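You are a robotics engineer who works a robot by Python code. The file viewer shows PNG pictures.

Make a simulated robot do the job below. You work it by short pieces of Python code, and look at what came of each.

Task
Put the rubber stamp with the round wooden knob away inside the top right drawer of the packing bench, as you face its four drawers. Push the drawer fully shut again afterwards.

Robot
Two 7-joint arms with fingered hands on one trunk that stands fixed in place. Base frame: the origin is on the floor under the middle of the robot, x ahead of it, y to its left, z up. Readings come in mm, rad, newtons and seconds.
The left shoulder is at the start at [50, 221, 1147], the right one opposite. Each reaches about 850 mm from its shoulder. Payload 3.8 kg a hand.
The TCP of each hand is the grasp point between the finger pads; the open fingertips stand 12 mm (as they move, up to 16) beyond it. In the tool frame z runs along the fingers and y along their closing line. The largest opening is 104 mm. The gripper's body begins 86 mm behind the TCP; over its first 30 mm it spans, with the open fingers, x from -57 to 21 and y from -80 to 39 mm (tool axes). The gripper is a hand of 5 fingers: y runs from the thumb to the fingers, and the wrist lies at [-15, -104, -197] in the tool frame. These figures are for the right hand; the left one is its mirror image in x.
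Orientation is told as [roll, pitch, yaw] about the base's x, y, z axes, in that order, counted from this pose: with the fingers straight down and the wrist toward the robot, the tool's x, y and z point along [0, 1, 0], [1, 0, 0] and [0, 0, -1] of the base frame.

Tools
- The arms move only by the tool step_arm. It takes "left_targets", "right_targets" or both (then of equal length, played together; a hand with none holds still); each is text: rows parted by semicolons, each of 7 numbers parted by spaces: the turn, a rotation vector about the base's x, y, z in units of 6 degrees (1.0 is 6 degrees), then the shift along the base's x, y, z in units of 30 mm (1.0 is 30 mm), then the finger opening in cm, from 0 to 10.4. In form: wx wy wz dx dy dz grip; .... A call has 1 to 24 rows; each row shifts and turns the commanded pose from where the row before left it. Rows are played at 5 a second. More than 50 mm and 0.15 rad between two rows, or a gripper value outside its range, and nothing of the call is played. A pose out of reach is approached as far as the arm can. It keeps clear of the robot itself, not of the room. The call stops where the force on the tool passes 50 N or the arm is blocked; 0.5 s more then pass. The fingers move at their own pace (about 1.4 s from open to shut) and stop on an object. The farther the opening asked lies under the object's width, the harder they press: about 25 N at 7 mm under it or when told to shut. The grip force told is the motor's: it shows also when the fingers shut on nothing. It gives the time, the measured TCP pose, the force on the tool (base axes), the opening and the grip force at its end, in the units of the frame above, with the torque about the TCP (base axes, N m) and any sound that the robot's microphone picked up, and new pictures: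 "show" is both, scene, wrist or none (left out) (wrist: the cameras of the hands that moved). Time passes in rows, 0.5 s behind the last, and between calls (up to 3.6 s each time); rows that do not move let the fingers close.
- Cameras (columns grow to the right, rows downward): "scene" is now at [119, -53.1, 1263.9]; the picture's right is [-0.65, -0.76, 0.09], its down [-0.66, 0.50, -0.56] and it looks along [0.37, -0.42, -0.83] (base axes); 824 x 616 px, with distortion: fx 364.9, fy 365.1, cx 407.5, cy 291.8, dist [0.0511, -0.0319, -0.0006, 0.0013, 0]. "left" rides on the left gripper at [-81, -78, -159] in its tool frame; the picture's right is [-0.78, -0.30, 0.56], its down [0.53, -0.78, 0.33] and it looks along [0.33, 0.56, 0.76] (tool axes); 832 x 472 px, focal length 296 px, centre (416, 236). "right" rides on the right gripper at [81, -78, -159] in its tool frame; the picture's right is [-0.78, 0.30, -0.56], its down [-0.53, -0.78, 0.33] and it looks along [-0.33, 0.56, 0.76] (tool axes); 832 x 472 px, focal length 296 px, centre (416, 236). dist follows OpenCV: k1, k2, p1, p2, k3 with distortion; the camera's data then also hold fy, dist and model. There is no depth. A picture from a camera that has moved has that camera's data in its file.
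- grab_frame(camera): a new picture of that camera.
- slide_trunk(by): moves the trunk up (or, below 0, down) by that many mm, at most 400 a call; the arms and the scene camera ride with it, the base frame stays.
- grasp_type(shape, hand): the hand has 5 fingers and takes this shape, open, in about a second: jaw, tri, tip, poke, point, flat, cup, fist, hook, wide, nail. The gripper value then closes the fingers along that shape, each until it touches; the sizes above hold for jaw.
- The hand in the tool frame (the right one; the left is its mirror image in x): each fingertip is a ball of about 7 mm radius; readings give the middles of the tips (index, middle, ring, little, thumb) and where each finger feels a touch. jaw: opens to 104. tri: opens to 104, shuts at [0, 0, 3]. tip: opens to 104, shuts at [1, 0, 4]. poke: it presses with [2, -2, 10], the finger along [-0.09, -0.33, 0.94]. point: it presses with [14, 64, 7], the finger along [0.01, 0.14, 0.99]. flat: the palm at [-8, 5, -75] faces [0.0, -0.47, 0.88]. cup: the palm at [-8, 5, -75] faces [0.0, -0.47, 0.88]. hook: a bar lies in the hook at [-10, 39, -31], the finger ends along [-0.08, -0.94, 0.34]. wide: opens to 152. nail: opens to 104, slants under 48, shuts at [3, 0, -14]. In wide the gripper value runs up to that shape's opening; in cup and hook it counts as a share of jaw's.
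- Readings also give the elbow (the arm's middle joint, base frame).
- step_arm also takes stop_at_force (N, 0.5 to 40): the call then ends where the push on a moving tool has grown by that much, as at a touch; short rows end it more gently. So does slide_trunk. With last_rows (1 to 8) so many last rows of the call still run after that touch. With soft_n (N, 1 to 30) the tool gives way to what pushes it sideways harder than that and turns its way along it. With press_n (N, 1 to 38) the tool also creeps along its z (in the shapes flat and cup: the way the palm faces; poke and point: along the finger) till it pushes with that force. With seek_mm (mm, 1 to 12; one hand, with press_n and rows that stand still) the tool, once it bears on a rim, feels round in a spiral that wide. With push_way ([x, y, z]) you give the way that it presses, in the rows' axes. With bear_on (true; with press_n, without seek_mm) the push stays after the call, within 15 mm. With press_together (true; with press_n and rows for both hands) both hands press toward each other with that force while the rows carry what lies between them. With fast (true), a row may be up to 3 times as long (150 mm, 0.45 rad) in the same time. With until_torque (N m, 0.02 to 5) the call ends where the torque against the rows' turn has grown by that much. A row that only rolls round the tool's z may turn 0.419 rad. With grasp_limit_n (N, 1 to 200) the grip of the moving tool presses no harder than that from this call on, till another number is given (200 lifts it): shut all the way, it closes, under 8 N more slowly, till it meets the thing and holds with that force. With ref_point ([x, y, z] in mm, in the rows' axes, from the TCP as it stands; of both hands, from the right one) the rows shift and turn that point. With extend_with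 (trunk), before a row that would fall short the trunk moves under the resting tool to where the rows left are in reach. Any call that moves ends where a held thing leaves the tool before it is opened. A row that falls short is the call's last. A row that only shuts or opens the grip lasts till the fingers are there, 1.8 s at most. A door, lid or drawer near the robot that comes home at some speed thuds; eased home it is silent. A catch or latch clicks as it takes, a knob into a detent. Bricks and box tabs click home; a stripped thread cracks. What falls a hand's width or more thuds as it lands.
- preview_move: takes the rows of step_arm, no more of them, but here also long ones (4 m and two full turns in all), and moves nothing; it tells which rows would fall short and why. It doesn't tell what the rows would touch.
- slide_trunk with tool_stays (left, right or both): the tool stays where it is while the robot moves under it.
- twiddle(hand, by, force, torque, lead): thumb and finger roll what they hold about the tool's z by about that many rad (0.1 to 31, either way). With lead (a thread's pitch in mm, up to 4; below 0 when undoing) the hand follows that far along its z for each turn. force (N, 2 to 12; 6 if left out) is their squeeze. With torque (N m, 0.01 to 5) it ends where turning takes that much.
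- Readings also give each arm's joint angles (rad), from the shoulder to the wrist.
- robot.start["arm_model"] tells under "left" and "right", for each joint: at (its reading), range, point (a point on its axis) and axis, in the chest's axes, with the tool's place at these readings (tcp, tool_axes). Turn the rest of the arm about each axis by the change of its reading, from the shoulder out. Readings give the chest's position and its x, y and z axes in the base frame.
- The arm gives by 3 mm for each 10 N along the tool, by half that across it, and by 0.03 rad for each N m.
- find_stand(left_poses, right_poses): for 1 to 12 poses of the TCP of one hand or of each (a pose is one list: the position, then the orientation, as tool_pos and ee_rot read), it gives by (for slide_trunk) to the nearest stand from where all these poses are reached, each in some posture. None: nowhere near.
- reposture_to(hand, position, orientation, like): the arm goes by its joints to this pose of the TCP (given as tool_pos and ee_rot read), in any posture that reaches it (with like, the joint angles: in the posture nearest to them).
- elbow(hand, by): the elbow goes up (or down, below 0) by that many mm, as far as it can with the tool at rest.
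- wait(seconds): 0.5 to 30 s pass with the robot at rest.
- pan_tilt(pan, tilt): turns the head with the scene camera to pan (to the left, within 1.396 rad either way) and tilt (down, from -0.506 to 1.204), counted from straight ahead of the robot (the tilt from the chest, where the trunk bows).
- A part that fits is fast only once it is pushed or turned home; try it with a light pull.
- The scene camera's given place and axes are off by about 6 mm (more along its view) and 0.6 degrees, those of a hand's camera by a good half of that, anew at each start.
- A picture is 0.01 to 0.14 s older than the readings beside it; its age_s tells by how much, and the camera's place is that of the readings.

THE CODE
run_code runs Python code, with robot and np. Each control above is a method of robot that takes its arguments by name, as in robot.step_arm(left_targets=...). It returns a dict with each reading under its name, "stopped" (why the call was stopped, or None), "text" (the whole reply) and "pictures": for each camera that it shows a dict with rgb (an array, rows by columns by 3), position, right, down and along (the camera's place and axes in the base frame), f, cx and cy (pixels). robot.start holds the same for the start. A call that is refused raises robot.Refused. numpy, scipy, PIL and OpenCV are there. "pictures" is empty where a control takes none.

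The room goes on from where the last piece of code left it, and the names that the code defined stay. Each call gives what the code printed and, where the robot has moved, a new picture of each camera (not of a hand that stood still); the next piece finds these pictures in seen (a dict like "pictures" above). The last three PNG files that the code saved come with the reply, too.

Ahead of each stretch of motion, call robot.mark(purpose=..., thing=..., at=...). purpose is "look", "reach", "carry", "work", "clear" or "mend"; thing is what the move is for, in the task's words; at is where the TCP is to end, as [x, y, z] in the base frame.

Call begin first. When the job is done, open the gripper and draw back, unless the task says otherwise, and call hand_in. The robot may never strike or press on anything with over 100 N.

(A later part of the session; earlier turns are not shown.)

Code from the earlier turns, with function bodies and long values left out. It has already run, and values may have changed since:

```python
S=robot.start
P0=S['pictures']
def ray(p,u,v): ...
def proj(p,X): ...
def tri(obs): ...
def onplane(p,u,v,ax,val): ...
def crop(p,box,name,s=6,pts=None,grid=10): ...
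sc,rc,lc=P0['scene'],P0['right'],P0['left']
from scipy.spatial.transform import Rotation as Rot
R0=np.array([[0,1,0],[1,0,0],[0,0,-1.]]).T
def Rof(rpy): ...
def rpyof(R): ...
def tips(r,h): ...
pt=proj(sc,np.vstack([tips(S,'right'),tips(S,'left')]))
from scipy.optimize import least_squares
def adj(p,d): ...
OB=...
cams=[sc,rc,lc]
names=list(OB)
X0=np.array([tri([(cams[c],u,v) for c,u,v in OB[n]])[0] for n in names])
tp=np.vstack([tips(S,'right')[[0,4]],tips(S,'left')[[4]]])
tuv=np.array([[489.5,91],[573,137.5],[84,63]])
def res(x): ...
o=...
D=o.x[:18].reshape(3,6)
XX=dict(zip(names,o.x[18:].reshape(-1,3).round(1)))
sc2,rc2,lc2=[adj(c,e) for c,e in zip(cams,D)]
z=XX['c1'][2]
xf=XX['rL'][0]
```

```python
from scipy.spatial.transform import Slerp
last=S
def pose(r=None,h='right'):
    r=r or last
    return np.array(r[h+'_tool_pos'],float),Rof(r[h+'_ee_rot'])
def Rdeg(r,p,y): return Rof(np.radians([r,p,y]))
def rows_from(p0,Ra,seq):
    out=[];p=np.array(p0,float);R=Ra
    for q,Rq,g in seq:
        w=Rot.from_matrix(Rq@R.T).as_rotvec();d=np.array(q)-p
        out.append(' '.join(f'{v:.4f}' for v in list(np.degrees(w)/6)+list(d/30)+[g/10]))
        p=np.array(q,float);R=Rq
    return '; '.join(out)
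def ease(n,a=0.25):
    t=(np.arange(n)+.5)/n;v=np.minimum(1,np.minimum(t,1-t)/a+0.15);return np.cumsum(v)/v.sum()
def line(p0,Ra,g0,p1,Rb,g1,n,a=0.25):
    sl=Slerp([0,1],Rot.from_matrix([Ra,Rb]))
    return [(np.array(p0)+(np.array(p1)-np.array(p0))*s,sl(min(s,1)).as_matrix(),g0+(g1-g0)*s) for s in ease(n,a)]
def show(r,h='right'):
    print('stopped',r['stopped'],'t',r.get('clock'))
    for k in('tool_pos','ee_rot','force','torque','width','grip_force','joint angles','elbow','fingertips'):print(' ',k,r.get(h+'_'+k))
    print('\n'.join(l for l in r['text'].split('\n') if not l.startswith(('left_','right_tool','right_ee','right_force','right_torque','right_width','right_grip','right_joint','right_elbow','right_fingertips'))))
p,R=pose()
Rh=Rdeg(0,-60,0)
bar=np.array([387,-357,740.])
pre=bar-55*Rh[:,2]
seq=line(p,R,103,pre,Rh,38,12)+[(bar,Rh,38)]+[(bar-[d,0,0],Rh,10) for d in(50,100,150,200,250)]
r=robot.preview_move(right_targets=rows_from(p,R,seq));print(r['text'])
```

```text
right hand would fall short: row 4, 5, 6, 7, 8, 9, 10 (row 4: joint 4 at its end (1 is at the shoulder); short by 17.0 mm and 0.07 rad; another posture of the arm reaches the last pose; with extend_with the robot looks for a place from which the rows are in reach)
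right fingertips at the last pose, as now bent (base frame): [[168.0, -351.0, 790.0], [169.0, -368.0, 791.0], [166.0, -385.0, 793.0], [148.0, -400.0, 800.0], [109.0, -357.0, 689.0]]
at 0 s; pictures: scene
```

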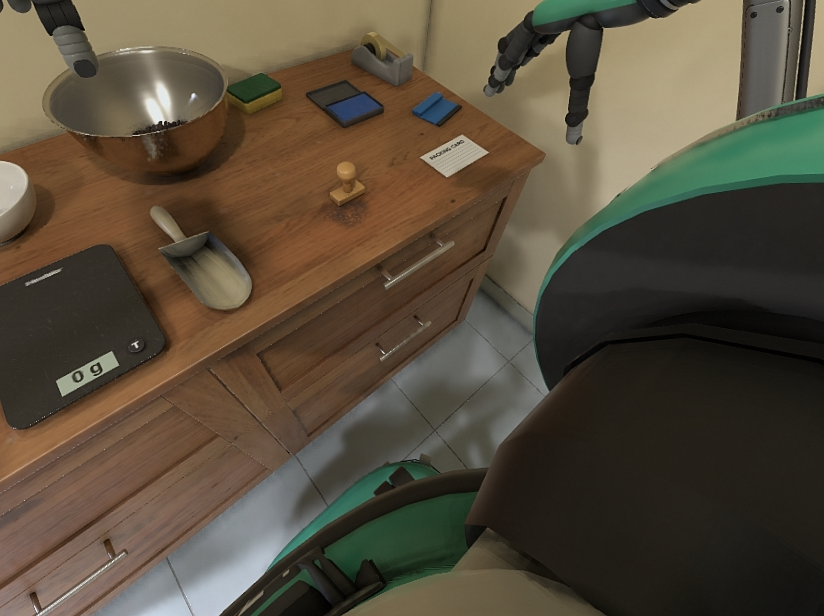

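```python
print('wall',onplane(sc2,480,288,2,0),onplane(sc2,531,333,2,0))
W=np.array([-15,-104,-197.]);sh=np.array([50,-221,1147.])
def reach_seq(n=14):
    out=[];ss=ease(n)
    for s in ss:
        sr=s**1.7
        q=p+(pre-p)*np.array([s,s**2.2,s])+np.array([10,-25,0])*np.sin(np.pi*s)
        out.append((q,Rdeg(0,-60*sr,0),103+(38-103)*s))
    return out
seq=reach_seq(16)
for q,Rq,g in seq: print(q.round(),np.degrees(rpyof(Rq)).round(),round(np.linalg.norm(q+Rq@W-sh)))
r=robot.preview_move(right_targets=rows_from(p,R,seq+[(bar,Rh,38)]+[(bar-[d,0,0],Rh,10) for d in(50,100,150,200,250)]));print(r['text'])
```

```text
wall [ 509.  -934.4    0. ] [ 234.1 -939.6    0. ]
[ 323. -443. 1032.] [ 0. -0.  0.] 303
[ 325. -446. 1021.] [ 0. -1.  0.] 302
[ 328. -450. 1005.] [ 0. -2.  0.] 301
[ 331. -454.  985.] [ 0. -4.  0.] 299
[ 335. -456.  964.] [ 0. -7.  0.] 296
[ 337. -456.  943.] [  0. -10.   0.] 293
[ 339. -453.  923.] [  0. -14.   0.] 290
[ 341. -448.  902.] [  0. -18.   0.] 289
[ 342. -441.  882.] [  0. -23.   0.] 291
[ 342. -431.  861.] [  0. -29.   0.] 298
[ 342. -418.  841.] [  0. -35.   0.] 309
[ 342. -404.  820.] [  0. -41.   0.] 328
[ 341. -387.  800.] [  0. -48.   0.] 353
[ 340. -373.  784.] [  0. -54.   0.] 377
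[ 340. -362.  773.] [  0. -58.   0.] 396
[ 339. -357.  768.] [  0. -60.   0.] 406
every row is in reach
right fingertips at the last pose, as now bent (base frame): [[168.0, -351.0, 791.0], [169.0, -368.0, 791.0], [166.0, -385.0, 793.0], [148.0, -400.0, 801.0], [109.0, -357.0, 690.0]]
at 0 s; pictures: scene
```

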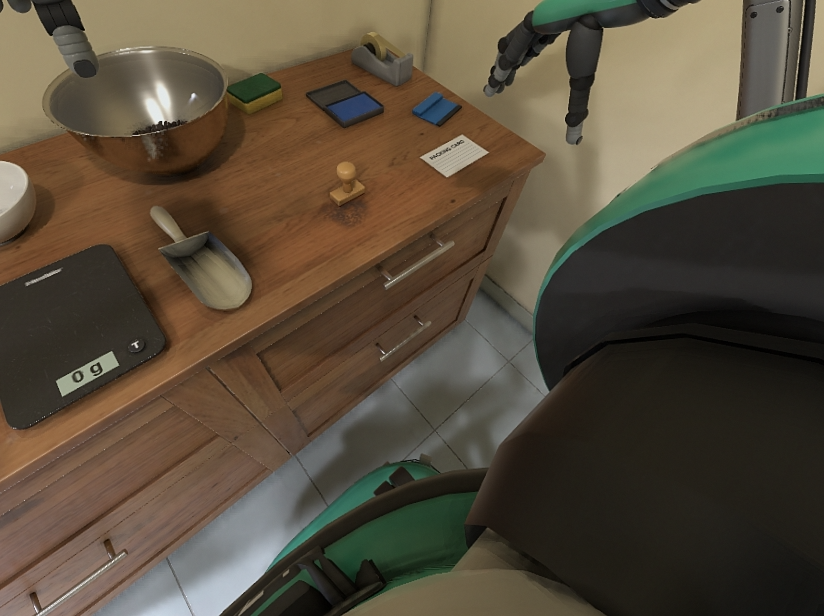

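```python
robot.mark(purpose='reach',thing='handle of the top right drawer',at=[float(v) for v in pre.round()])
last=robot.step_arm(right_targets=rows_from(p,R,reach_seq(15)),show='both');show(last)
P1=last['pictures']
```

```text
stopped None t 3.6
  tool_pos [338.1, -358.0, 769.0]
  ee_rot [-0.009, -1.045, 0.009]
  force [0.5, -0.5, -0.6]
  torque [0.01, 0.04, -0.01]
  width 36.5
  grip_force 0.2
  joint angles [-0.522, -0.25, 0.646, 1.925, 2.276, -0.838, -2.126]
  elbow [-105.8, -168.7, 904.2]
  fingertips [[6.2, 23.5, 3.1], [-10.5, 24.9, 3.4], [-27.4, 27.0, 0.0], [-43.2, 29.4, -12.1], [0.8, -22.9, 1.9]]
clock: 3.6
right_shape: jaw
right joints allow a turn about the tool's z of: [0.0, -4.887]
trunk travel left (down, up): [-225.0, 231.0]
chest position: [11.3, 0.2, 1151.7]
chest axes: [[0.99, 0.0, -0.1414], [0.0, 1.0, 0.0001], [0.1414, -0.0001, 0.99]]
head pan, tilt: [-0.714, 0.871]
at 4 s; pictures: scene, right
```

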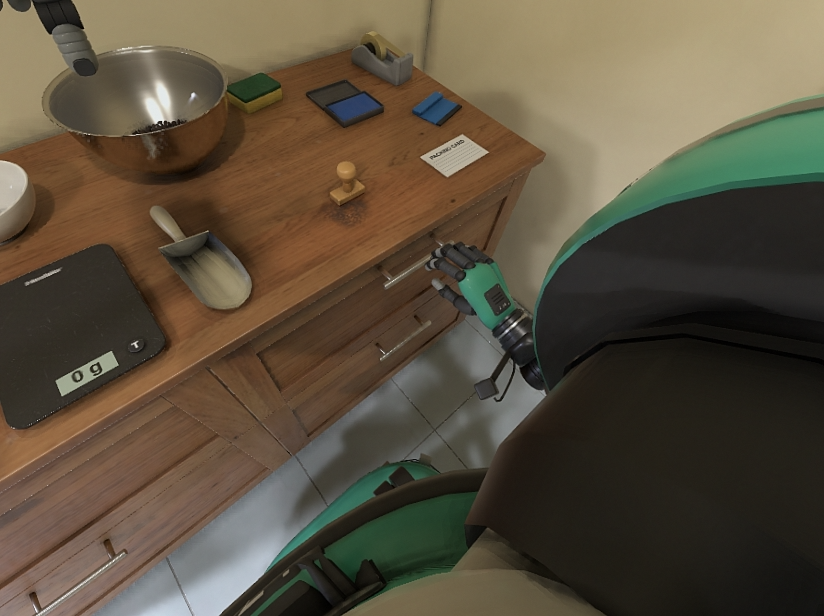

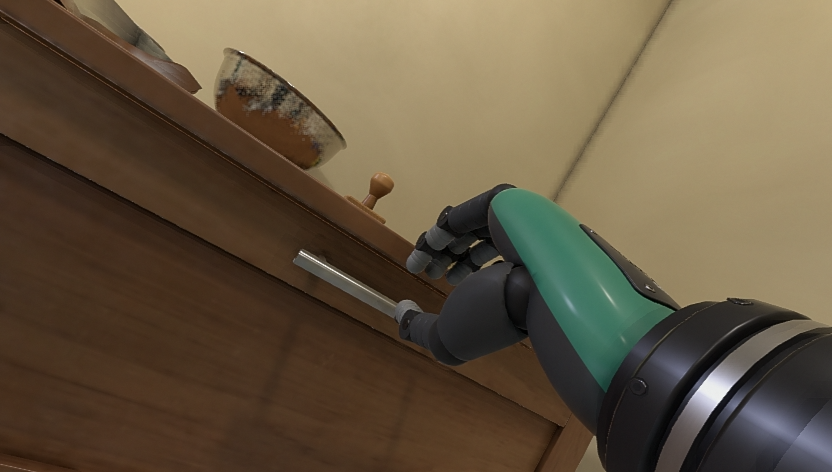

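```python
r1=P1['right'];print({k:v for k,v in r1.items() if k!='rgb'})
pp=proj(r1,[XX[n] for n in('barL','pL','rL','knob','barR')]);print(pp)
crop(r1,(280,160,460,340),'a.png',6,pts=np.vstack([pp,proj(r1,tips(last,'right'))]))
crop(P1['scene'],(360,210,540,410),'b.png',5,pts=proj(adj(P1['scene'],D[0]),tips(last,'right')))
```

```text
{'position': array([ 161.2, -277.7,  780.1]), 'right': array([-0.3324, -0.7738,  0.5391]), 'down': array([-0.1011, -0.5392, -0.8361]), 'along': array([ 0.9377, -0.3324,  0.101 ]), 'f': 295.8, 'cx': 416.0, 'cy': 236.0, 'age_s': 0.136}
[[287.77106973 258.53622181]
 [313.05645885 272.80895395]
 [311.91041139 262.24872098]
 [379.49839668 183.92175092]
 [460.85335812 355.26916511]]
at 4 s; pictures: a.png, b.png
```

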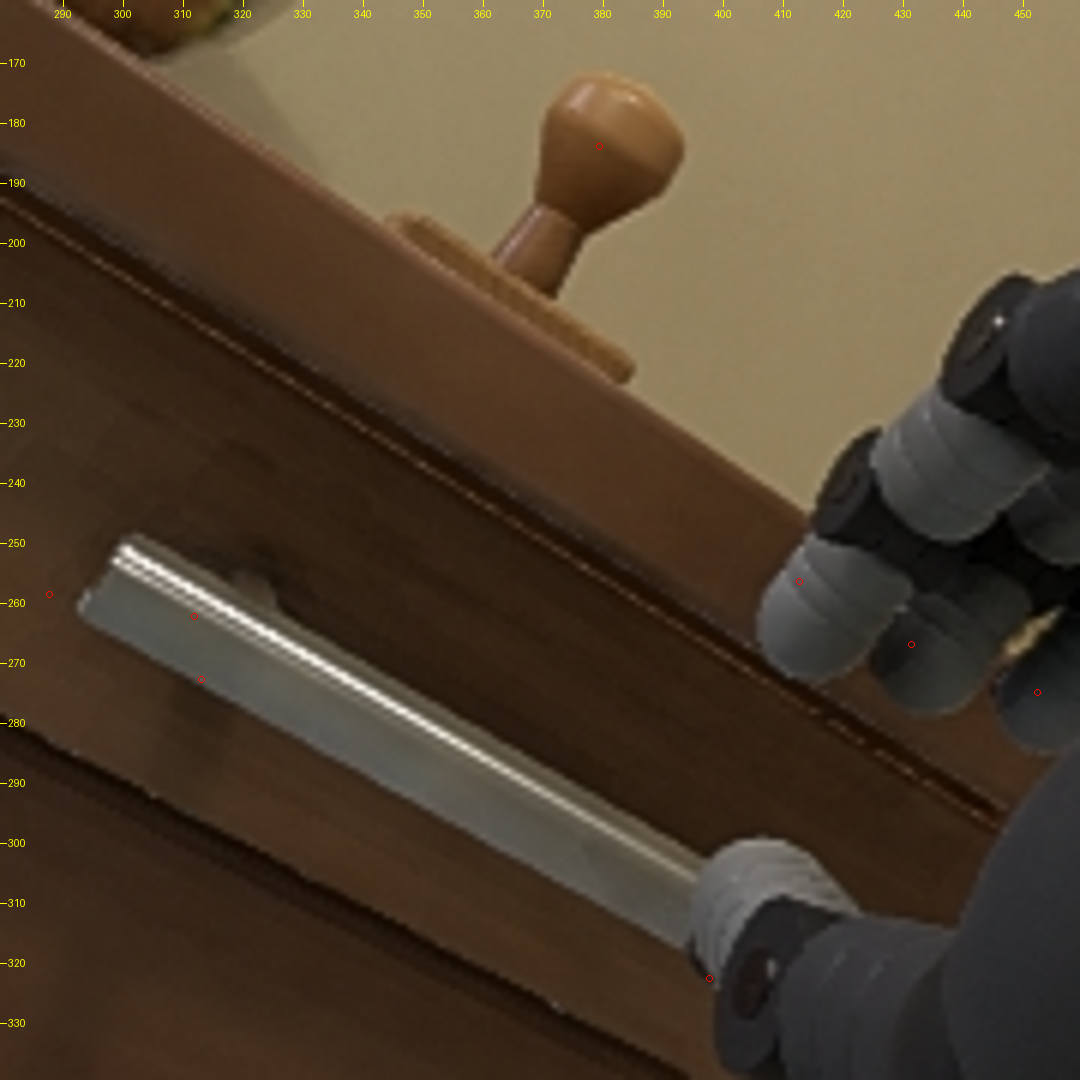

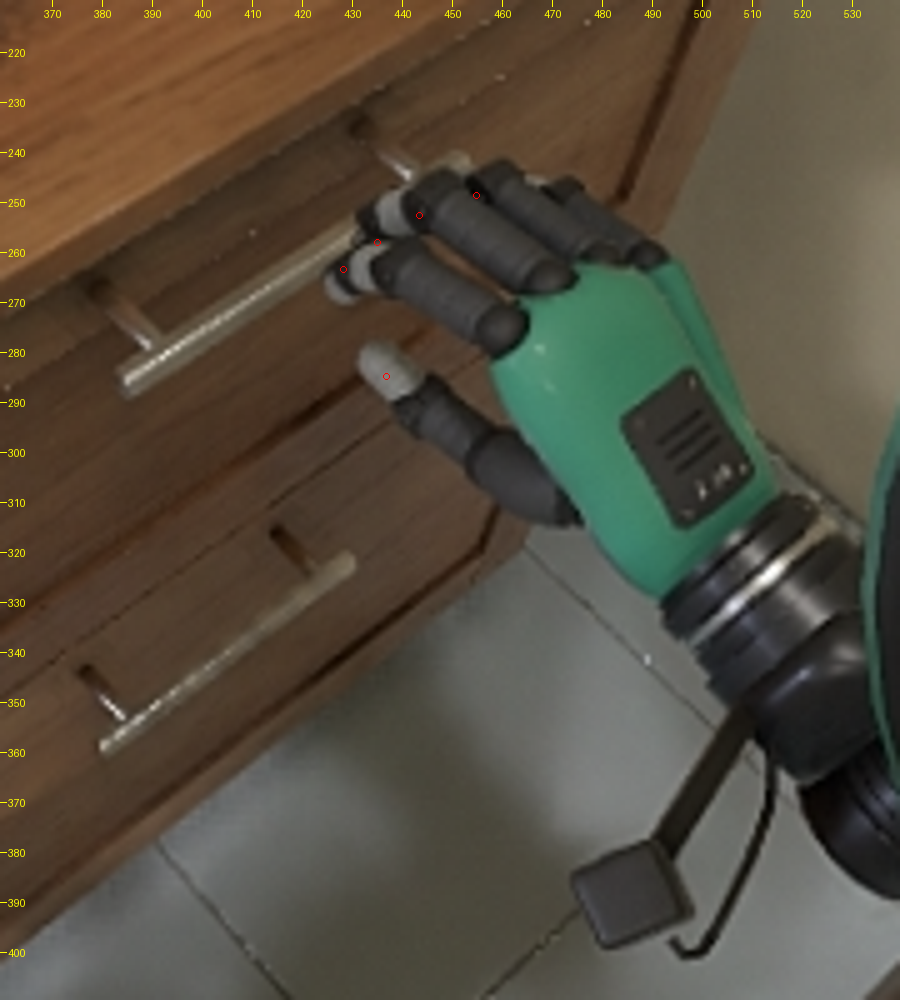

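```python
def adjc(p,d):
    B=np.array([p['right'],p['down'],p['along']]).T
    return adj(p,np.r_[B@d[:3],B@d[3:]])
cams=[sc,rc,lc,r1];mount=[0,1,2,1]
OB['knob'].append((3,381.5,183.5));OB['barL'].append((3,297.3,255.3));OB['FL'].append((3,347,194));OB['FR'].append((3,386,219.5));OB['rL'].append((3,320,261))
LN=[(3,'barL','barR',(392,309.5)),(3,'barL','barR',(350,285.7))]
def fit():
    names=list(OB)
    X0=np.array([tri([(cams[c],u,v) for c,u,v in OB[n]])[0] for n in names])
    def res(x):
        d=x[:18].reshape(3,6);X=dict(zip(names,x[18:].reshape(-1,3)));cs=[adjc(c,d[m]) for c,m in zip(cams,mount)]
        r=[]
        for n in names:
            for c,u,v in OB[n]: r+=list((proj(cs[c],X[n])[0]-[u,v])/0.8)
        for c,a,b,uv in LN:
            A,B=proj(cs[c],[X[a],X[b]]);t=(B-A)/np.linalg.norm(B-A);e=np.array(uv)-A;r.append((t[0]*e[1]-t[1]*e[0])/.8)
        r+=list(((proj(cs[0],tp)-tuv)/4).ravel())
        for i,s in enumerate((1,.55,.55)): r+=list(d[i,:3]/(4*s))+list(d[i,3:]/(0.007*s))
        for a,b in [('barL','barR'),('barL','pL'),('pL','pR'),('pL','rL'),('pR','rR'),('c1','c2'),('c2','c3'),('c1','knot'),('FL','FR'),('FL','BL'),('BL','BR'),('lrL','lrR'),('lbL','lrL')]: r.append((X[a][2]-X[b][2])/0.7)
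        for a,b in [('rL','lrL'),('rR','lrR'),('barL','lbL')]: r+=list((X[a][:2]-X[b][:2])/1.0)
        return np.array(r)
    o=least_squares(res,np.r_[np.zeros(18),X0.ravel()],x_scale=np.r_[np.tile([1,1,1,.002,.002,.002],3),np.ones(X0.size)],loss='soft_l1')
    return o.x[:18].reshape(3,6),dict(zip(names,o.x[18:].reshape(-1,3).round(1))),o.cost
D,XX,c=fit();print(D.round(4),c)
for n in XX:print(n,XX[n])
r1a=adjc(r1,D[1])
for nm,uv,x in [('top edge',(340,193),413),('slab bottom',(340,228),413),('drawer top',(340,230.5),422),('knob top',(387,173.5),XX['knob'][0]),('knob l',(371,176.5),XX['knob'][0]),('knob r',(392.5,188.5),XX['knob'][0]),('neck',(373,196.5),XX['knob'][0])]:
    print(nm,onplane(r1a,*uv,0,x))
```

```text
[[ 5.8720e-01 -5.2300e-02 -1.4202e+00 -7.3000e-03 -4.8000e-03  4.6000e-03]
 [-3.3623e+00 -2.6277e+00 -8.7030e-01 -1.3000e-03  1.0000e-02 -9.0000e-04]
 [ 9.1300e-01  1.8150e-01  3.9020e-01  9.0000e-04  4.1000e-03 -1.7000e-03]] 19.46361974636723
knob [ 550.3 -334.1  855.6]
FL [ 535.6 -304.8  816.3]
BL [ 561.6 -304.2  816.3]
FR [ 537.9 -363.   816.7]
BR [ 563.9 -362.5  816.3]
barL [ 385.3 -287.1  745.5]
barR [ 385.9 -454.6  745.5]
pL [ 384.8 -306.6  745.4]
pR [ 386.3 -433.2  745.3]
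rL [ 423.4 -307.1  745.4]
rR [ 423.6 -433.5  745.3]
lbL [ 385.6 -286.9  430.4]
lrL [ 423.1 -306.9  430.4]
lrR [ 423.4 -433.9  430.5]
knot [ 429.3 -482.4  801.8]
c1 [ 558.5 -515.3  801.9]
c2 [ 482.6 -518.9  801.9]
c3 [ 488.9 -645.4  802. ]
T [463.1  44.8 820.9]
ink [ 721.7 -448.6  801.3]
top edge [ 413.  -289.   801.8]
slab bottom [ 413.  -304.9  777.8]
drawer top [ 422.  -307.2  775.9]
knob top [ 550.3 -332.8  870.4]
knob l [ 550.3 -317.8  854.3]
knob r [ 550.3 -350.1  858.6]
neck [ 550.3 -334.5  834.4]
at 4 s; pictures: none, as the robot has not moved
```

```python
bar=np.array([385.5,-357,745.5])
gp=bar+3*Rh[:,2]
p,R=pose()
mid=gp-30*Rh[:,2]
robot.mark(purpose='reach',thing='handle of the top right drawer',at=[float(v) for v in gp.round()])
last=robot.step_arm(right_targets=rows_from(p,R,[(mid,Rh,38),(gp-15*Rh[:,2],Rh,38),(gp,Rh,38)]),stop_at_force=6,show='both');show(last)
crop(last['pictures']['right'],(300,170,540,400),'a.png',4)
```

```text
stopped None t 6.3
  tool_pos [387.4, -357.6, 743.3]
  ee_rot [0.002, -1.053, -0.002]
  force [-0.5, -0.5, 0.3]
  torque [-0.02, -0.02, -0.02]
  width 39.0
  grip_force 0.1
  joint angles [-0.443, -0.065, 0.492, 1.77, 2.484, -0.705, -2.314]
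  elbow [-88.6, -214.4, 890.4]
  fingertips [[6.3, 25.9, 4.3], [-11.1, 26.1, 4.8], [-27.4, 27.0, 0.0], [-43.2, 29.4, -12.1], [0.1, -26.5, 3.4]]
clock: 6.3
right_shape: jaw
right_touch: [-, [-11.1, 43.1, 0.4], -, -, -]
right joints allow a turn about the tool's z of: [0.175, -4.887]
trunk travel left (down, up): [-225.0, 231.0]
chest position: [11.1, 0.2, 1151.9]
chest axes: [[0.99, -0.0001, -0.1411], [0.0001, 1.0, 0.0002], [0.1411, -0.0002, 0.99]]
head pan, tilt: [-0.714, 0.871]
at 6 s; pictures: scene, right, a.png
```

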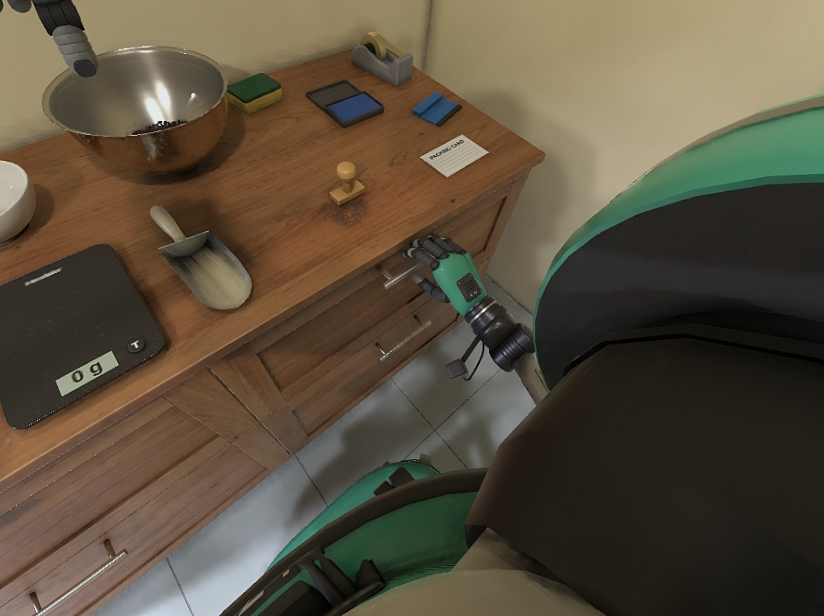

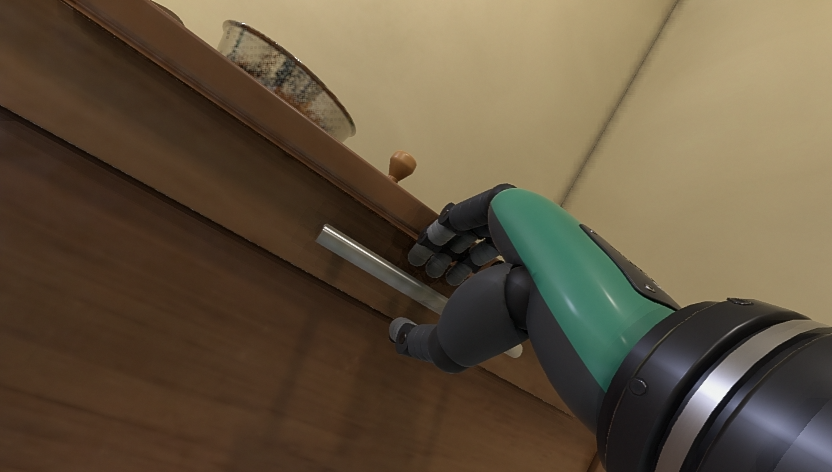

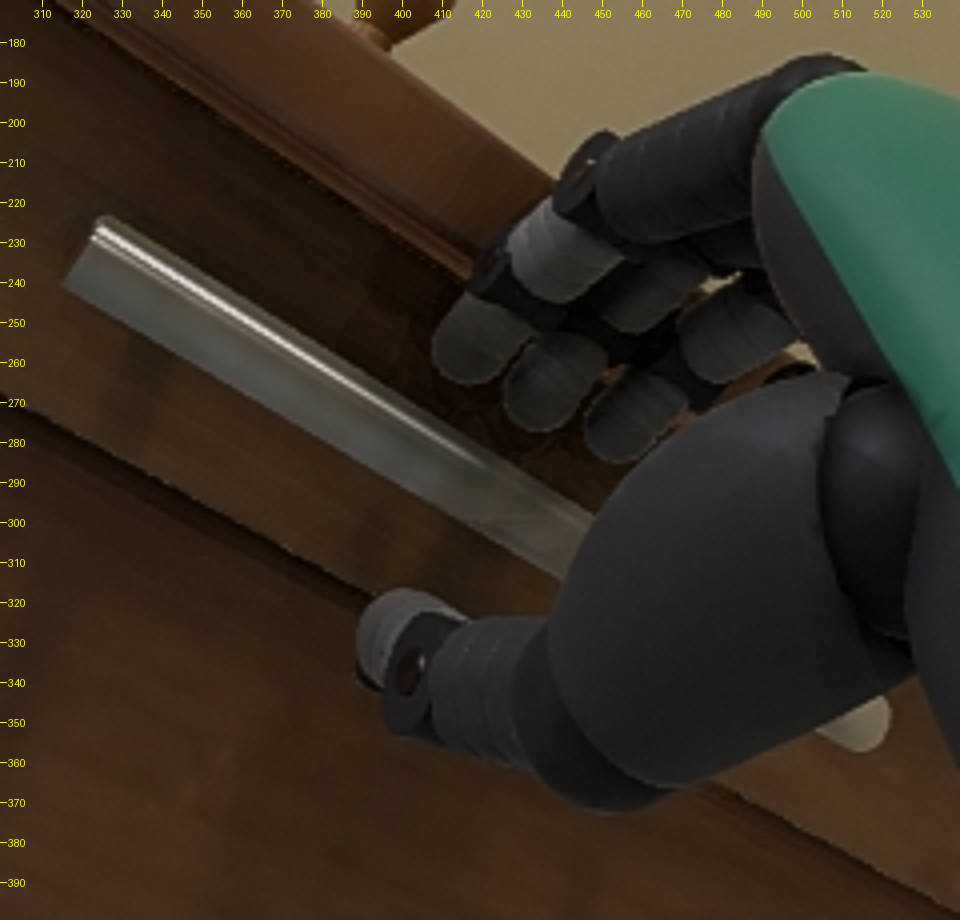

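```python
robot.mark(purpose='reach',thing='handle of the top right drawer',at=[387.,-357.,744.])
last=robot.step_arm(right_targets='0 0 0 0 0 0 0',show='wrist');show(last)
crop(last['pictures']['right'],(300,170,540,400),'a.png',4)
```

```text
stopped None t 8.4
  tool_pos [389.8, -358.1, 743.7]
  ee_rot [-0.001, -1.051, 0.004]
  force [1.7, 0.2, -0.5]
  torque [-0.21, 0.03, -0.06]
  width 1.9
  grip_force 25.1
  joint angles [-0.442, -0.065, 0.49, 1.77, 2.482, -0.702, -2.314]
  elbow [-89.1, -216.2, 889.5]
  fingertips [[6.1, 5.3, 2.7], [-11.1, 4.7, 4.3], [-28.5, 8.3, -0.5], [-43.8, 6.8, -12.3], [-0.1, -9.9, 3.1]]
clock: 8.4
right_mean force: [0.12, 0.04, 0.39]
right_shape: jaw
right_touch: [[5.9, 3.0, -1.9], [-10.7, 1.9, -0.2], [-28.3, 3.3, -1.6], [-43.1, 3.6, -9.3], [0.1, -7.5, -2.6]]
right joints allow a turn about the tool's z of: [0.175, -4.887]
trunk travel left (down, up): [-225.0, 231.0]
chest position: [11.6, 0.3, 1151.9]
chest axes: [[0.9899, 0.0001, -0.1415], [-0.0001, 1.0, 0.0001], [0.1415, 0.0, 0.9899]]
head pan, tilt: [-0.714, 0.871]
at 8 s; pictures: scene, right, a.png
```

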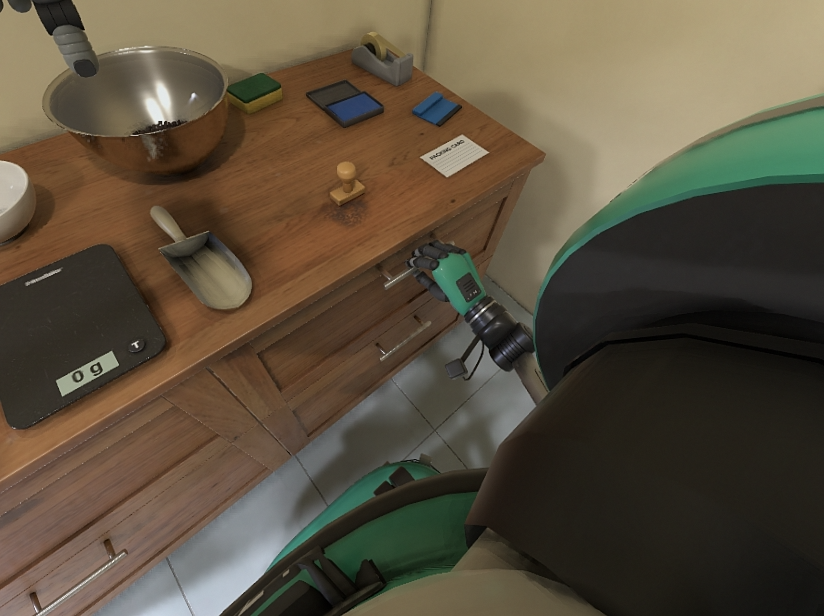

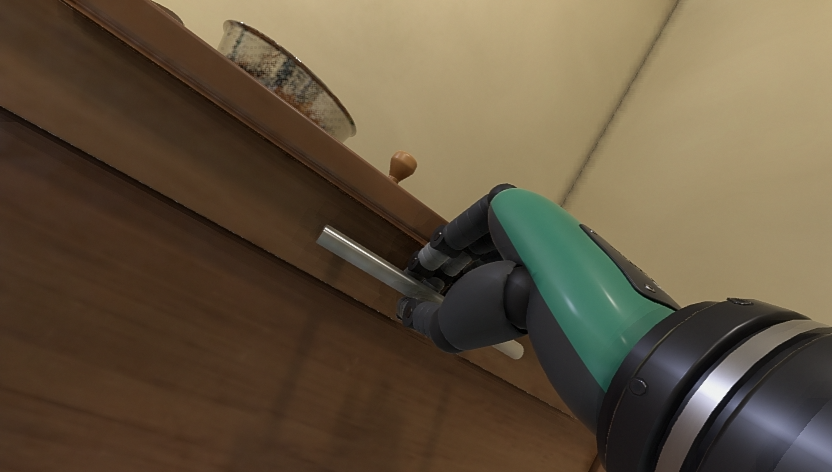

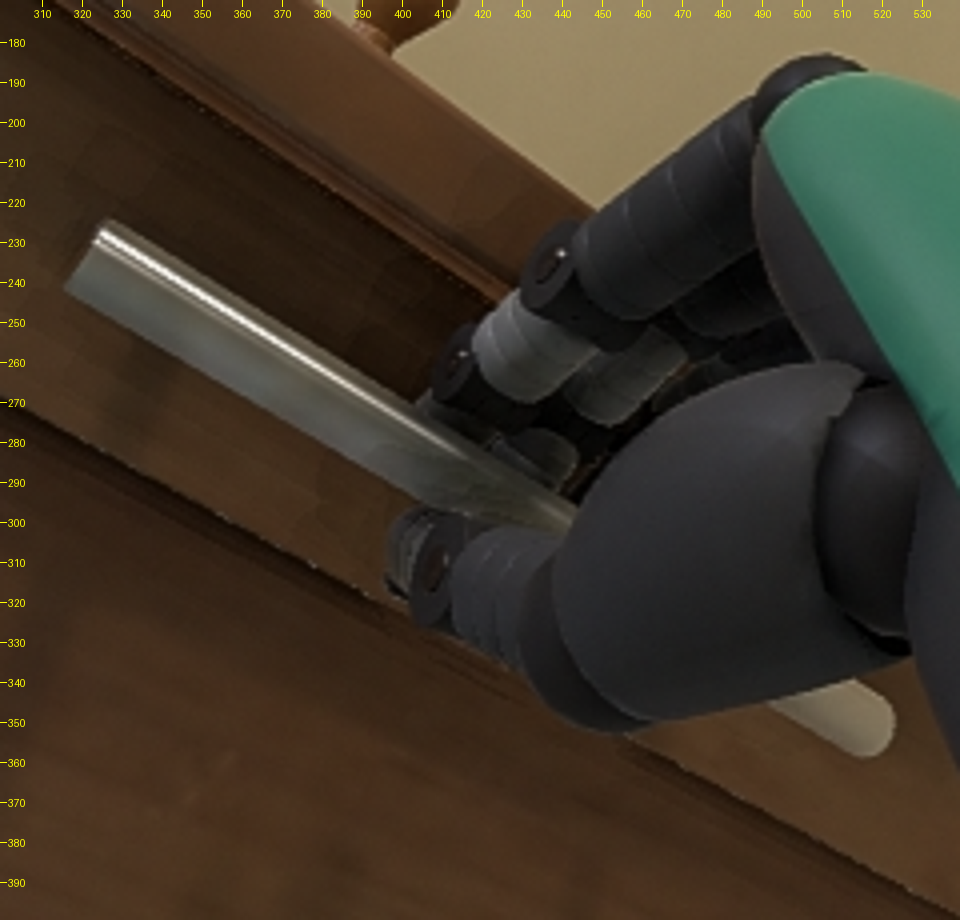

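```python
robot.mark(purpose='work',thing='top right drawer (pull open)',at=[250.,-358.,744.])
last=robot.step_arm(right_targets='; '.join(f'0 0 0 {-d/30:.4f} 0 0 0' for d in(5,10,15,20,22,23,23,22)),stop_at_force=28,soft_n=8,show='both');show(last)
P2=last['pictures']
```

```text
stopped None t 14.5
  tool_pos [251.2, -357.3, 741.4]
  ee_rot [-0.018, -1.051, 0.016]
  force [5.9, 1.2, -0.1]
  torque [-0.37, -0.04, 0.02]
  width 0.7
  grip_force 25.4
  joint angles [-0.709, -0.234, 0.641, 1.829, 2.527, -1.014, -2.328]
  elbow [-150.7, -169.9, 939.4]
  fingertips [[1.4, 5.1, 2.4], [-9.1, 4.6, 3.9], [-27.1, 8.0, 0.4], [-43.6, 7.4, -11.6], [-0.9, -8.0, 2.4]]
clock: 14.5
right_shape: jaw
right_touch: [[2.6, 4.2, -2.2], [-8.8, 2.9, -0.9], [-26.6, 4.5, -3.3], [-43.2, 4.2, -10.5], [-0.1, -5.5, -4.0]]
right joints allow a turn about the tool's z of: [0.0, -1.745]
trunk travel left (down, up): [-225.0, 231.0]
chest position: [11.4, -0.1, 1151.9]
chest axes: [[0.9899, 0.0, -0.1418], [0.0, 1.0, 0.0], [0.1418, 0.0, 0.9899]]
head pan, tilt: [-0.714, 0.871]
at 15 s; pictures: scene, right
```

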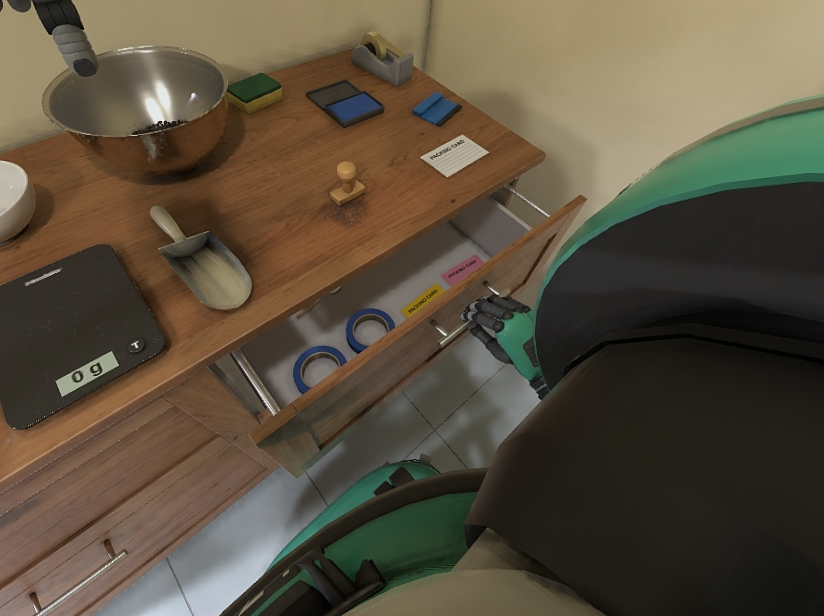

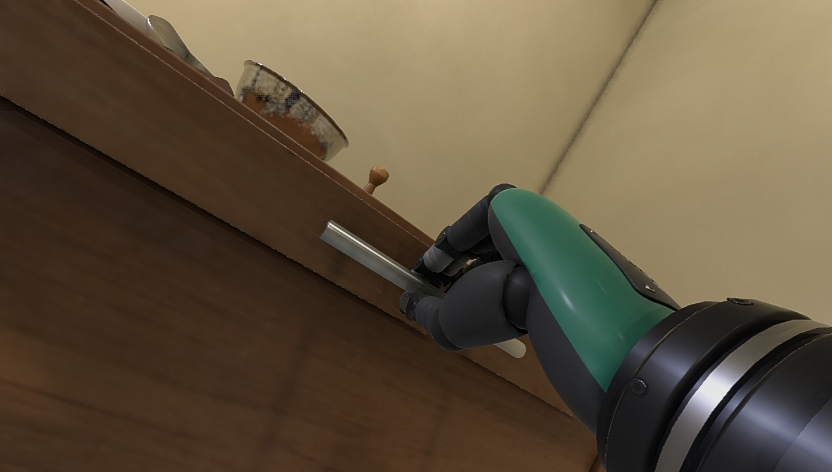

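```python
g=robot.grab_frame(camera='left');l2=g['pictures']['left'] if 'pictures' in g else g
s2=P2['scene']
crop(s2,(200,170,600,490),'a.png',4,grid=20)
crop(l2,(520,220,832,472),'b.png',4,grid=20)
```

```text
at 15 s; pictures: a.png, b.png
```

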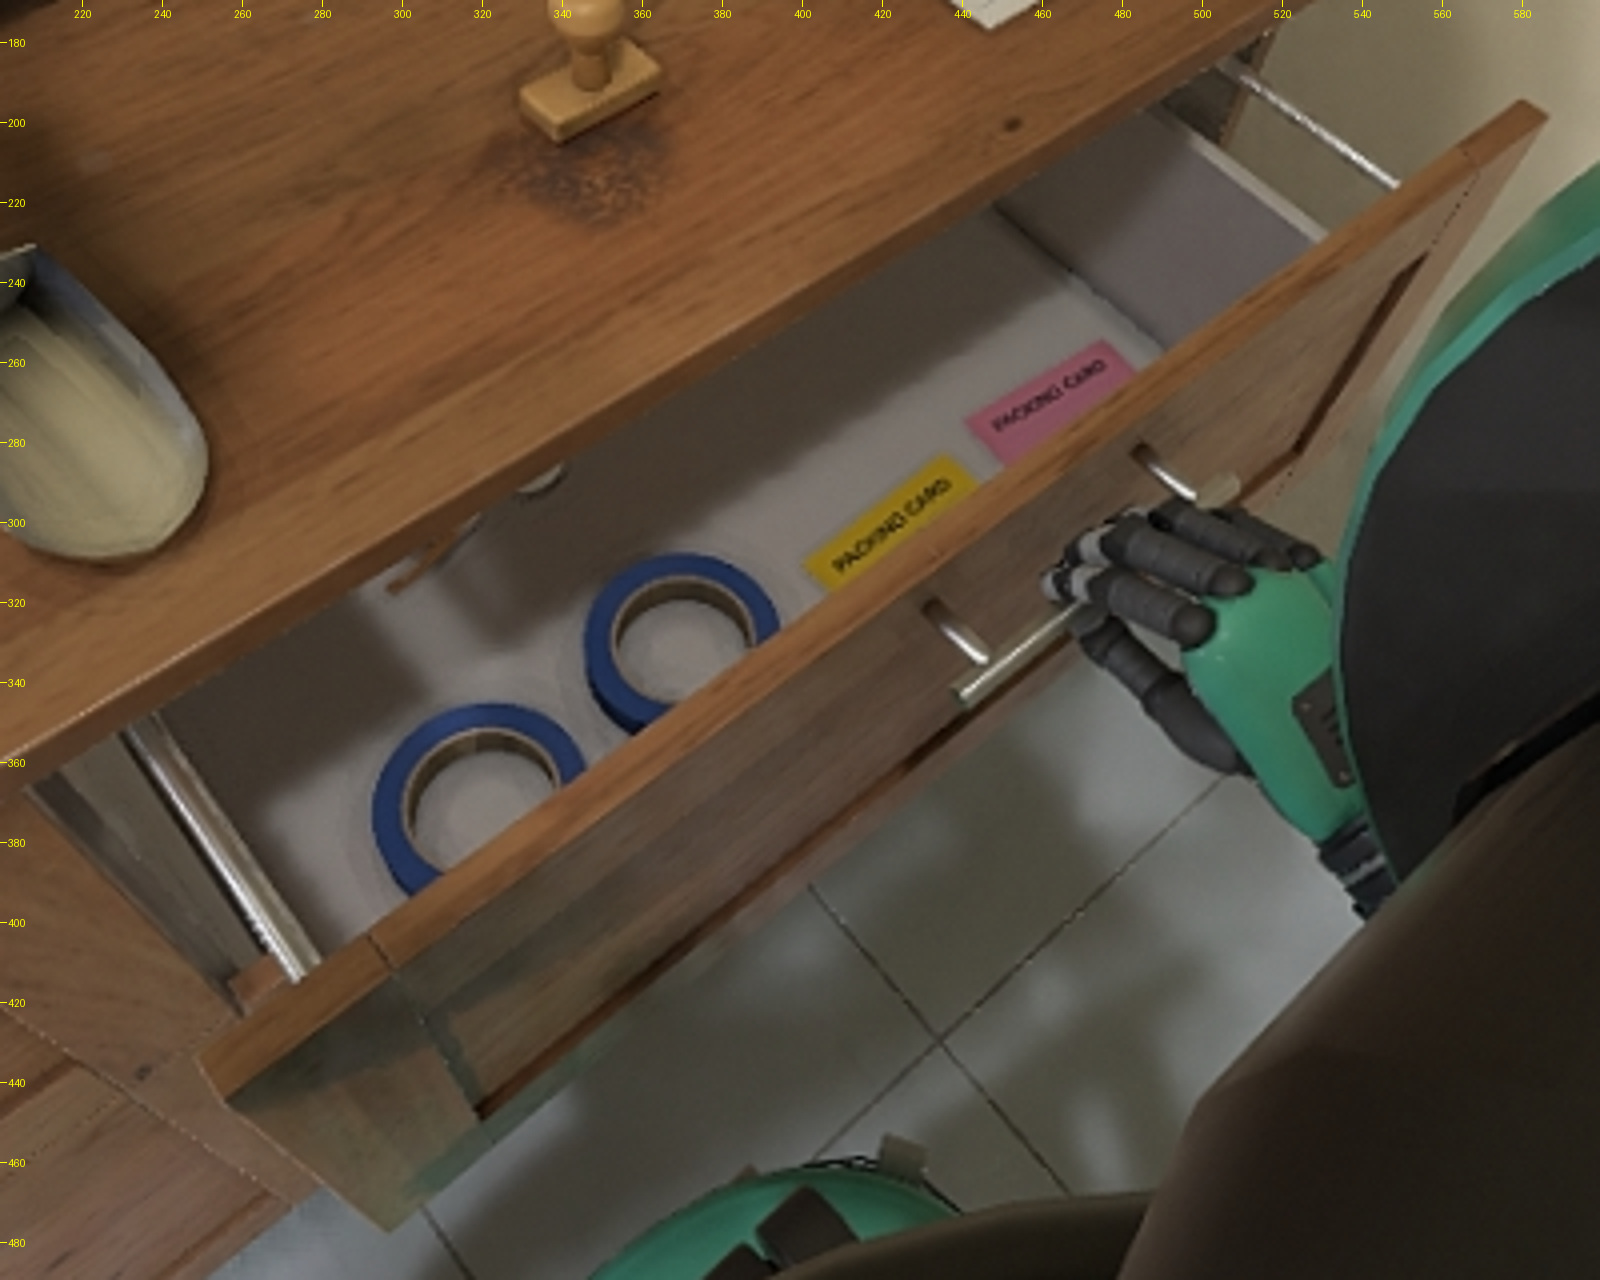

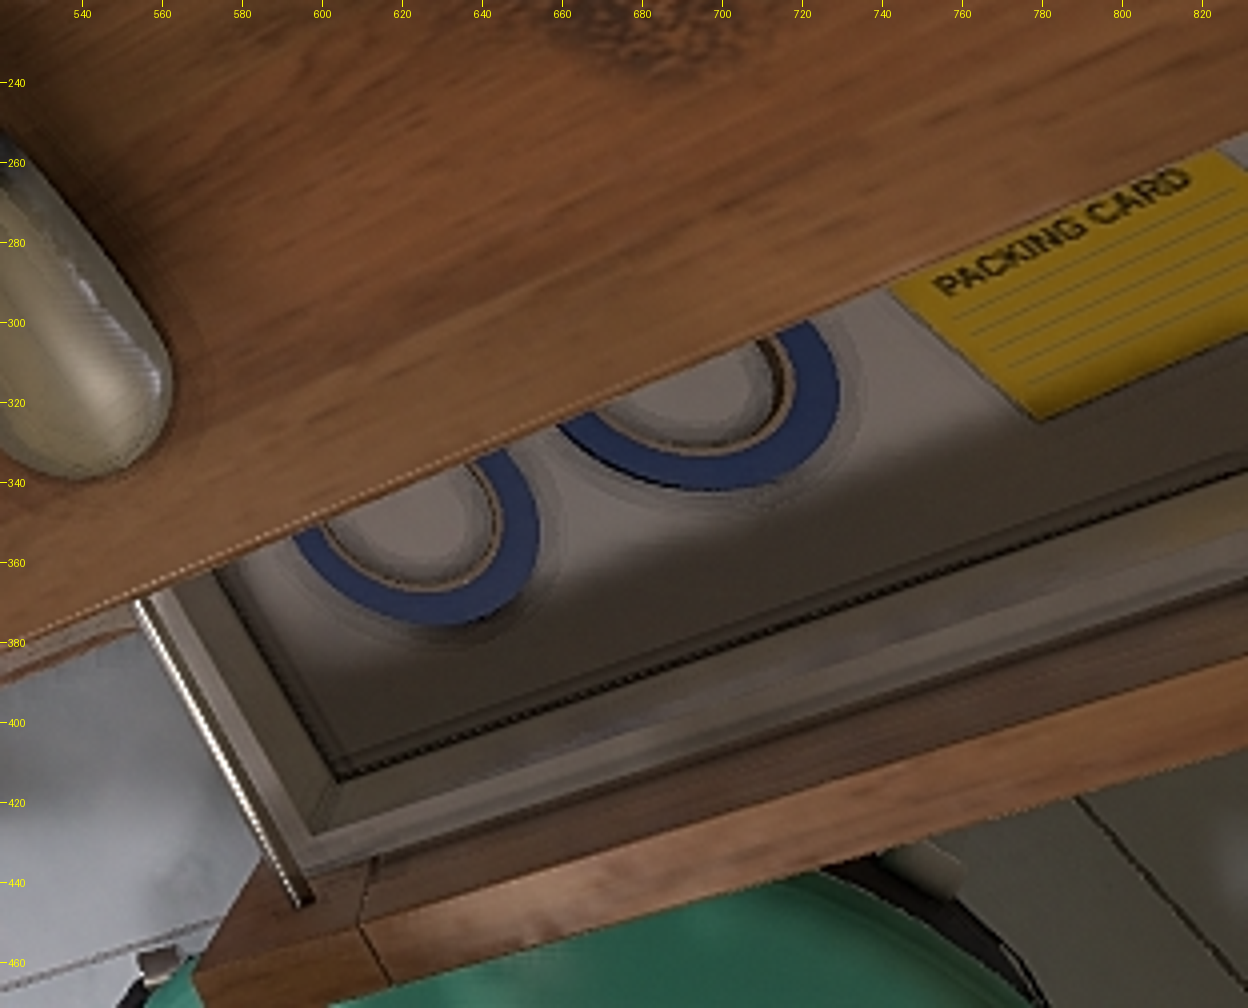

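```python
s2a=adjc(s2,D[0]);l2a=adjc(l2,D[2])
X,e=tri([(s2a,400.5,311),(l2a,741.5,291.5)]);print('card corner',X,e)
print('P letter',tri([(s2a,409,311),(l2a,755,291.5)]),'D',tri([(s2a,435,291),(l2a,814,264.5)]))
zf=X[2]
for zf in (X[2],):
  print('yellow',[onplane(s2a,u,v,2,zf) for u,v in[(400.5,311),(436,283)]],onplane(l2a,780,325,2,zf))
  print('pink',[onplane(s2a,u,v,2,zf) for u,v in[(440.5,274),(475.5,254.5)]])
  print('right wall foot',[onplane(s2a,u,v,2,zf) for u,v in[(449,221),(490,256)]])
  print('front foot',[onplane(l2a,u,v,2,zf) for u,v in[(604,414),(830,337),(574,362)]])
  print('tapes',[onplane(s2a,u,v,2,zf+22) for u,v in[(320,370),(370,330)]],[onplane(l2a,u,v,2,zf+22) for u,v in[(622,346),(692,312)]])
  print('tape back',[onplane(s2a,u,v,2,zf+22) for u,v in[(302,352),(354,312)]])
  print('other',[onplane(s2a,u,v,2,zf+5) for u,v in[(297,317),(320,299),(336,291)]])
print('front top corner',tri([(s2a,249,434),(l2a,567.5,462)]))
print('front top',[onplane(s2a,u,v,2,776) for u,v in[(249,434),(256.5,446),(580,194),(587,198.5)]])
```

```text
card corner [ 426.5 -381.9  507.4] [0.8, 0.8]
P letter (array([ 418.3, -401.8,  496.7]), [0.4, 0.4]) D (array([ 423.1, -496. ,  494.2]), [0.7, 0.7])
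yellow [array([ 426.7, -381.1,  507.4]), array([ 434.5, -506.6,  507.4])] [ 357.3 -387.   507.4]
pink [array([ 448.2, -535.7,  507.4]), array([ 437.9, -658.5,  507.4])]
right wall foot [array([ 571.7, -686.9,  507.4]), array([ 410. , -687. ,  507.4])]
front foot [array([318.4, -49.3, 507.4]), array([ 319.1, -424.7,  507.4]), array([423.7, -50.1, 507.4])]
tapes [array([ 411.9, -148.2,  529.4]), array([ 422. , -285.5,  529.4])] [array([ 416.4, -152.9,  529.4]), array([ 424.9, -292.5,  529.4])]
tape back [array([ 469.1, -141. ,  529.4]), array([ 481.5, -284.8,  529.4])]
other [array([ 558.5, -180.1,  512.4]), array([ 568.1, -247.9,  512.4]), array([ 564.2, -290.7,  512.4])]
front top corner (array([300.9,  -4.2, 768.2]), [0.0, 0.0])
front top [array([298.1,  -5. , 776. ]), array([280. ,  -5.3, 776. ]), array([ 304.7, -735.5,  776. ]), array([ 288., -736.,  776.])]
at 15 s; pictures: none, as the robot has not moved
```

```python
crop(s2,(200,440,520,616),'a.png',4,grid=20,pts=proj(s2a,[[x,y,z] for x in(195,) for y in(-5,-50,-100,-150,-200) for z in(455,600,776)]))
for u,v in[(222,612),(260,578),(300,543),(340,514),(380,494),(420,479),(460,470)]:
    print((u,v),onplane(s2a,u,v,2,455),onplane(s2a,u,v,2,776))
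p,R=pose()
r=robot.preview_move(right_targets=rows_from(p,R,[(p-[d,0,0],R,0) for d in(22,44,66,88)]));print(r['text'])
```

```text
(222, 612) [193.9 188.5 455. ] [164.2  92.9 776. ]
(260, 578) [194.  121.1 455. ] [164.2  52.2 776. ]
(300, 543) [192.5  45.  455. ] [163.3   6.2 776. ]
(340, 514) [182.6 -33.4 455. ] [157.4 -41.1 776. ]
(380, 494) [ 159.9 -109.9  455. ] [143.6 -87.3 776. ]
(420, 479) [ 129.  -186.4  455. ] [ 125.  -133.5  776. ]
(460, 470) [  88.7 -259.7  455. ] [ 100.7 -177.7  776. ]
every row is in reach
right fingertips at the last pose, as now bent (base frame): [[166.0, -356.0, 747.0], [165.0, -368.0, 746.0], [165.0, -385.0, 751.0], [154.0, -401.0, 756.0], [159.0, -357.0, 736.0]]
at 15 s; pictures: scene, a.png
```

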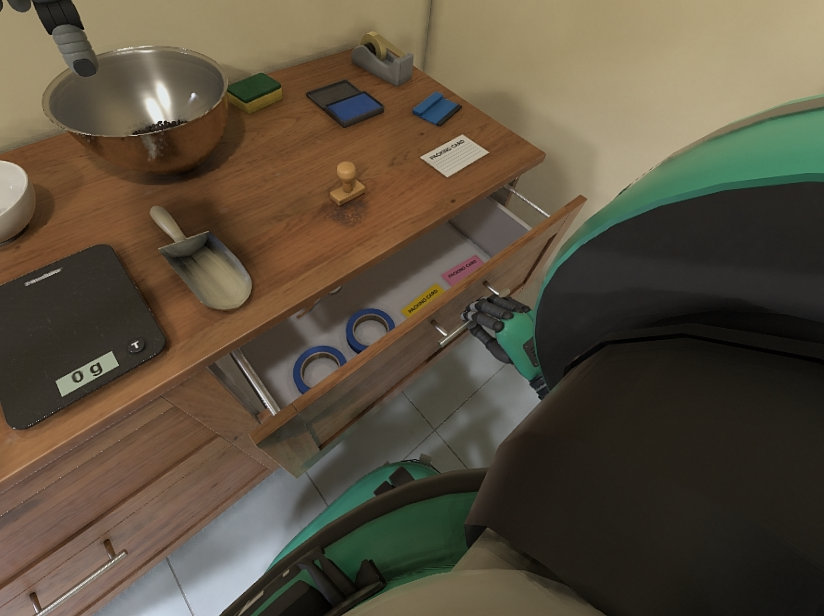

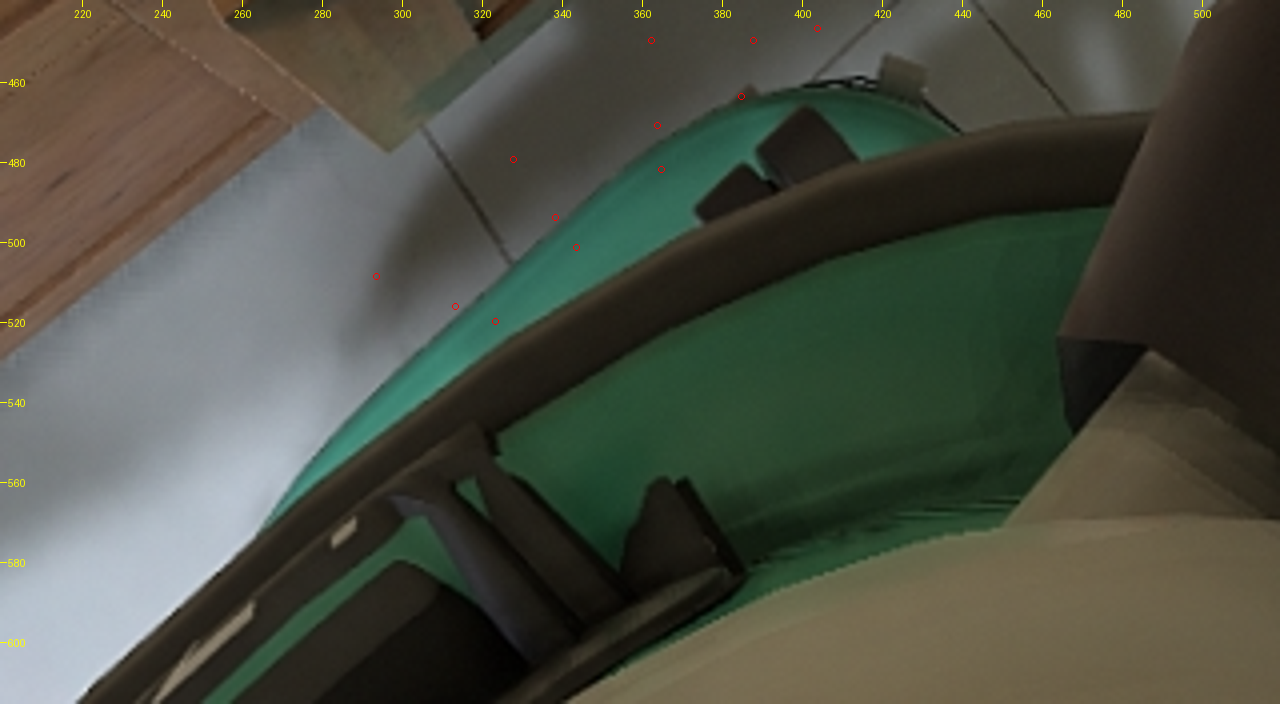

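```python
robot.mark(purpose='work',thing='top right drawer (pull open)',at=[162.,-357.,742.])
last=robot.step_arm(right_targets='; '.join(f'0 0 0 {-d/30:.4f} 0 0 0' for d in(12,20,22,20,12,5,-1.5,0,0)),stop_at_force=14,soft_n=8,show='both');show(last)
P3=last['pictures']
```

```text
stopped None t 18.9
  tool_pos [161.7, -358.3, 740.8]
  ee_rot [-0.012, -1.048, 0.011]
  force [4.1, 2.4, 0.4]
  torque [-0.38, -0.05, -0.03]
  width 0.7
  grip_force 24.9
  joint angles [-0.86, -0.272, 0.693, 1.768, 2.627, -1.222, -2.375]
  elbow [-177.9, -160.9, 975.3]
  fingertips [[1.4, 5.1, 2.4], [-10.6, 3.4, 4.0], [-26.9, 6.7, 0.3], [-43.6, 7.4, -11.6], [-0.9, -8.0, 2.4]]
clock: 18.9
right_mean force: [4.56, 2.13, 0.04]
right_shape: jaw
right_touch: [[1.7, 4.7, -2.9], [-9.2, 2.7, -0.8], [-26.8, 3.4, -3.0], [-42.4, 4.7, -9.8], [-0.4, -6.2, -5.1]]
right joints allow a turn about the tool's z of: [0.0, -1.396]
trunk travel left (down, up): [-225.0, 231.0]
chest position: [11.4, -0.6, 1153.2]
chest axes: [[0.99, -0.0001, -0.1409], [0.0001, 1.0, 0.0], [0.1409, 0.0, 0.99]]
head pan, tilt: [-0.714, 0.871]
at 19 s; pictures: scene, right
```

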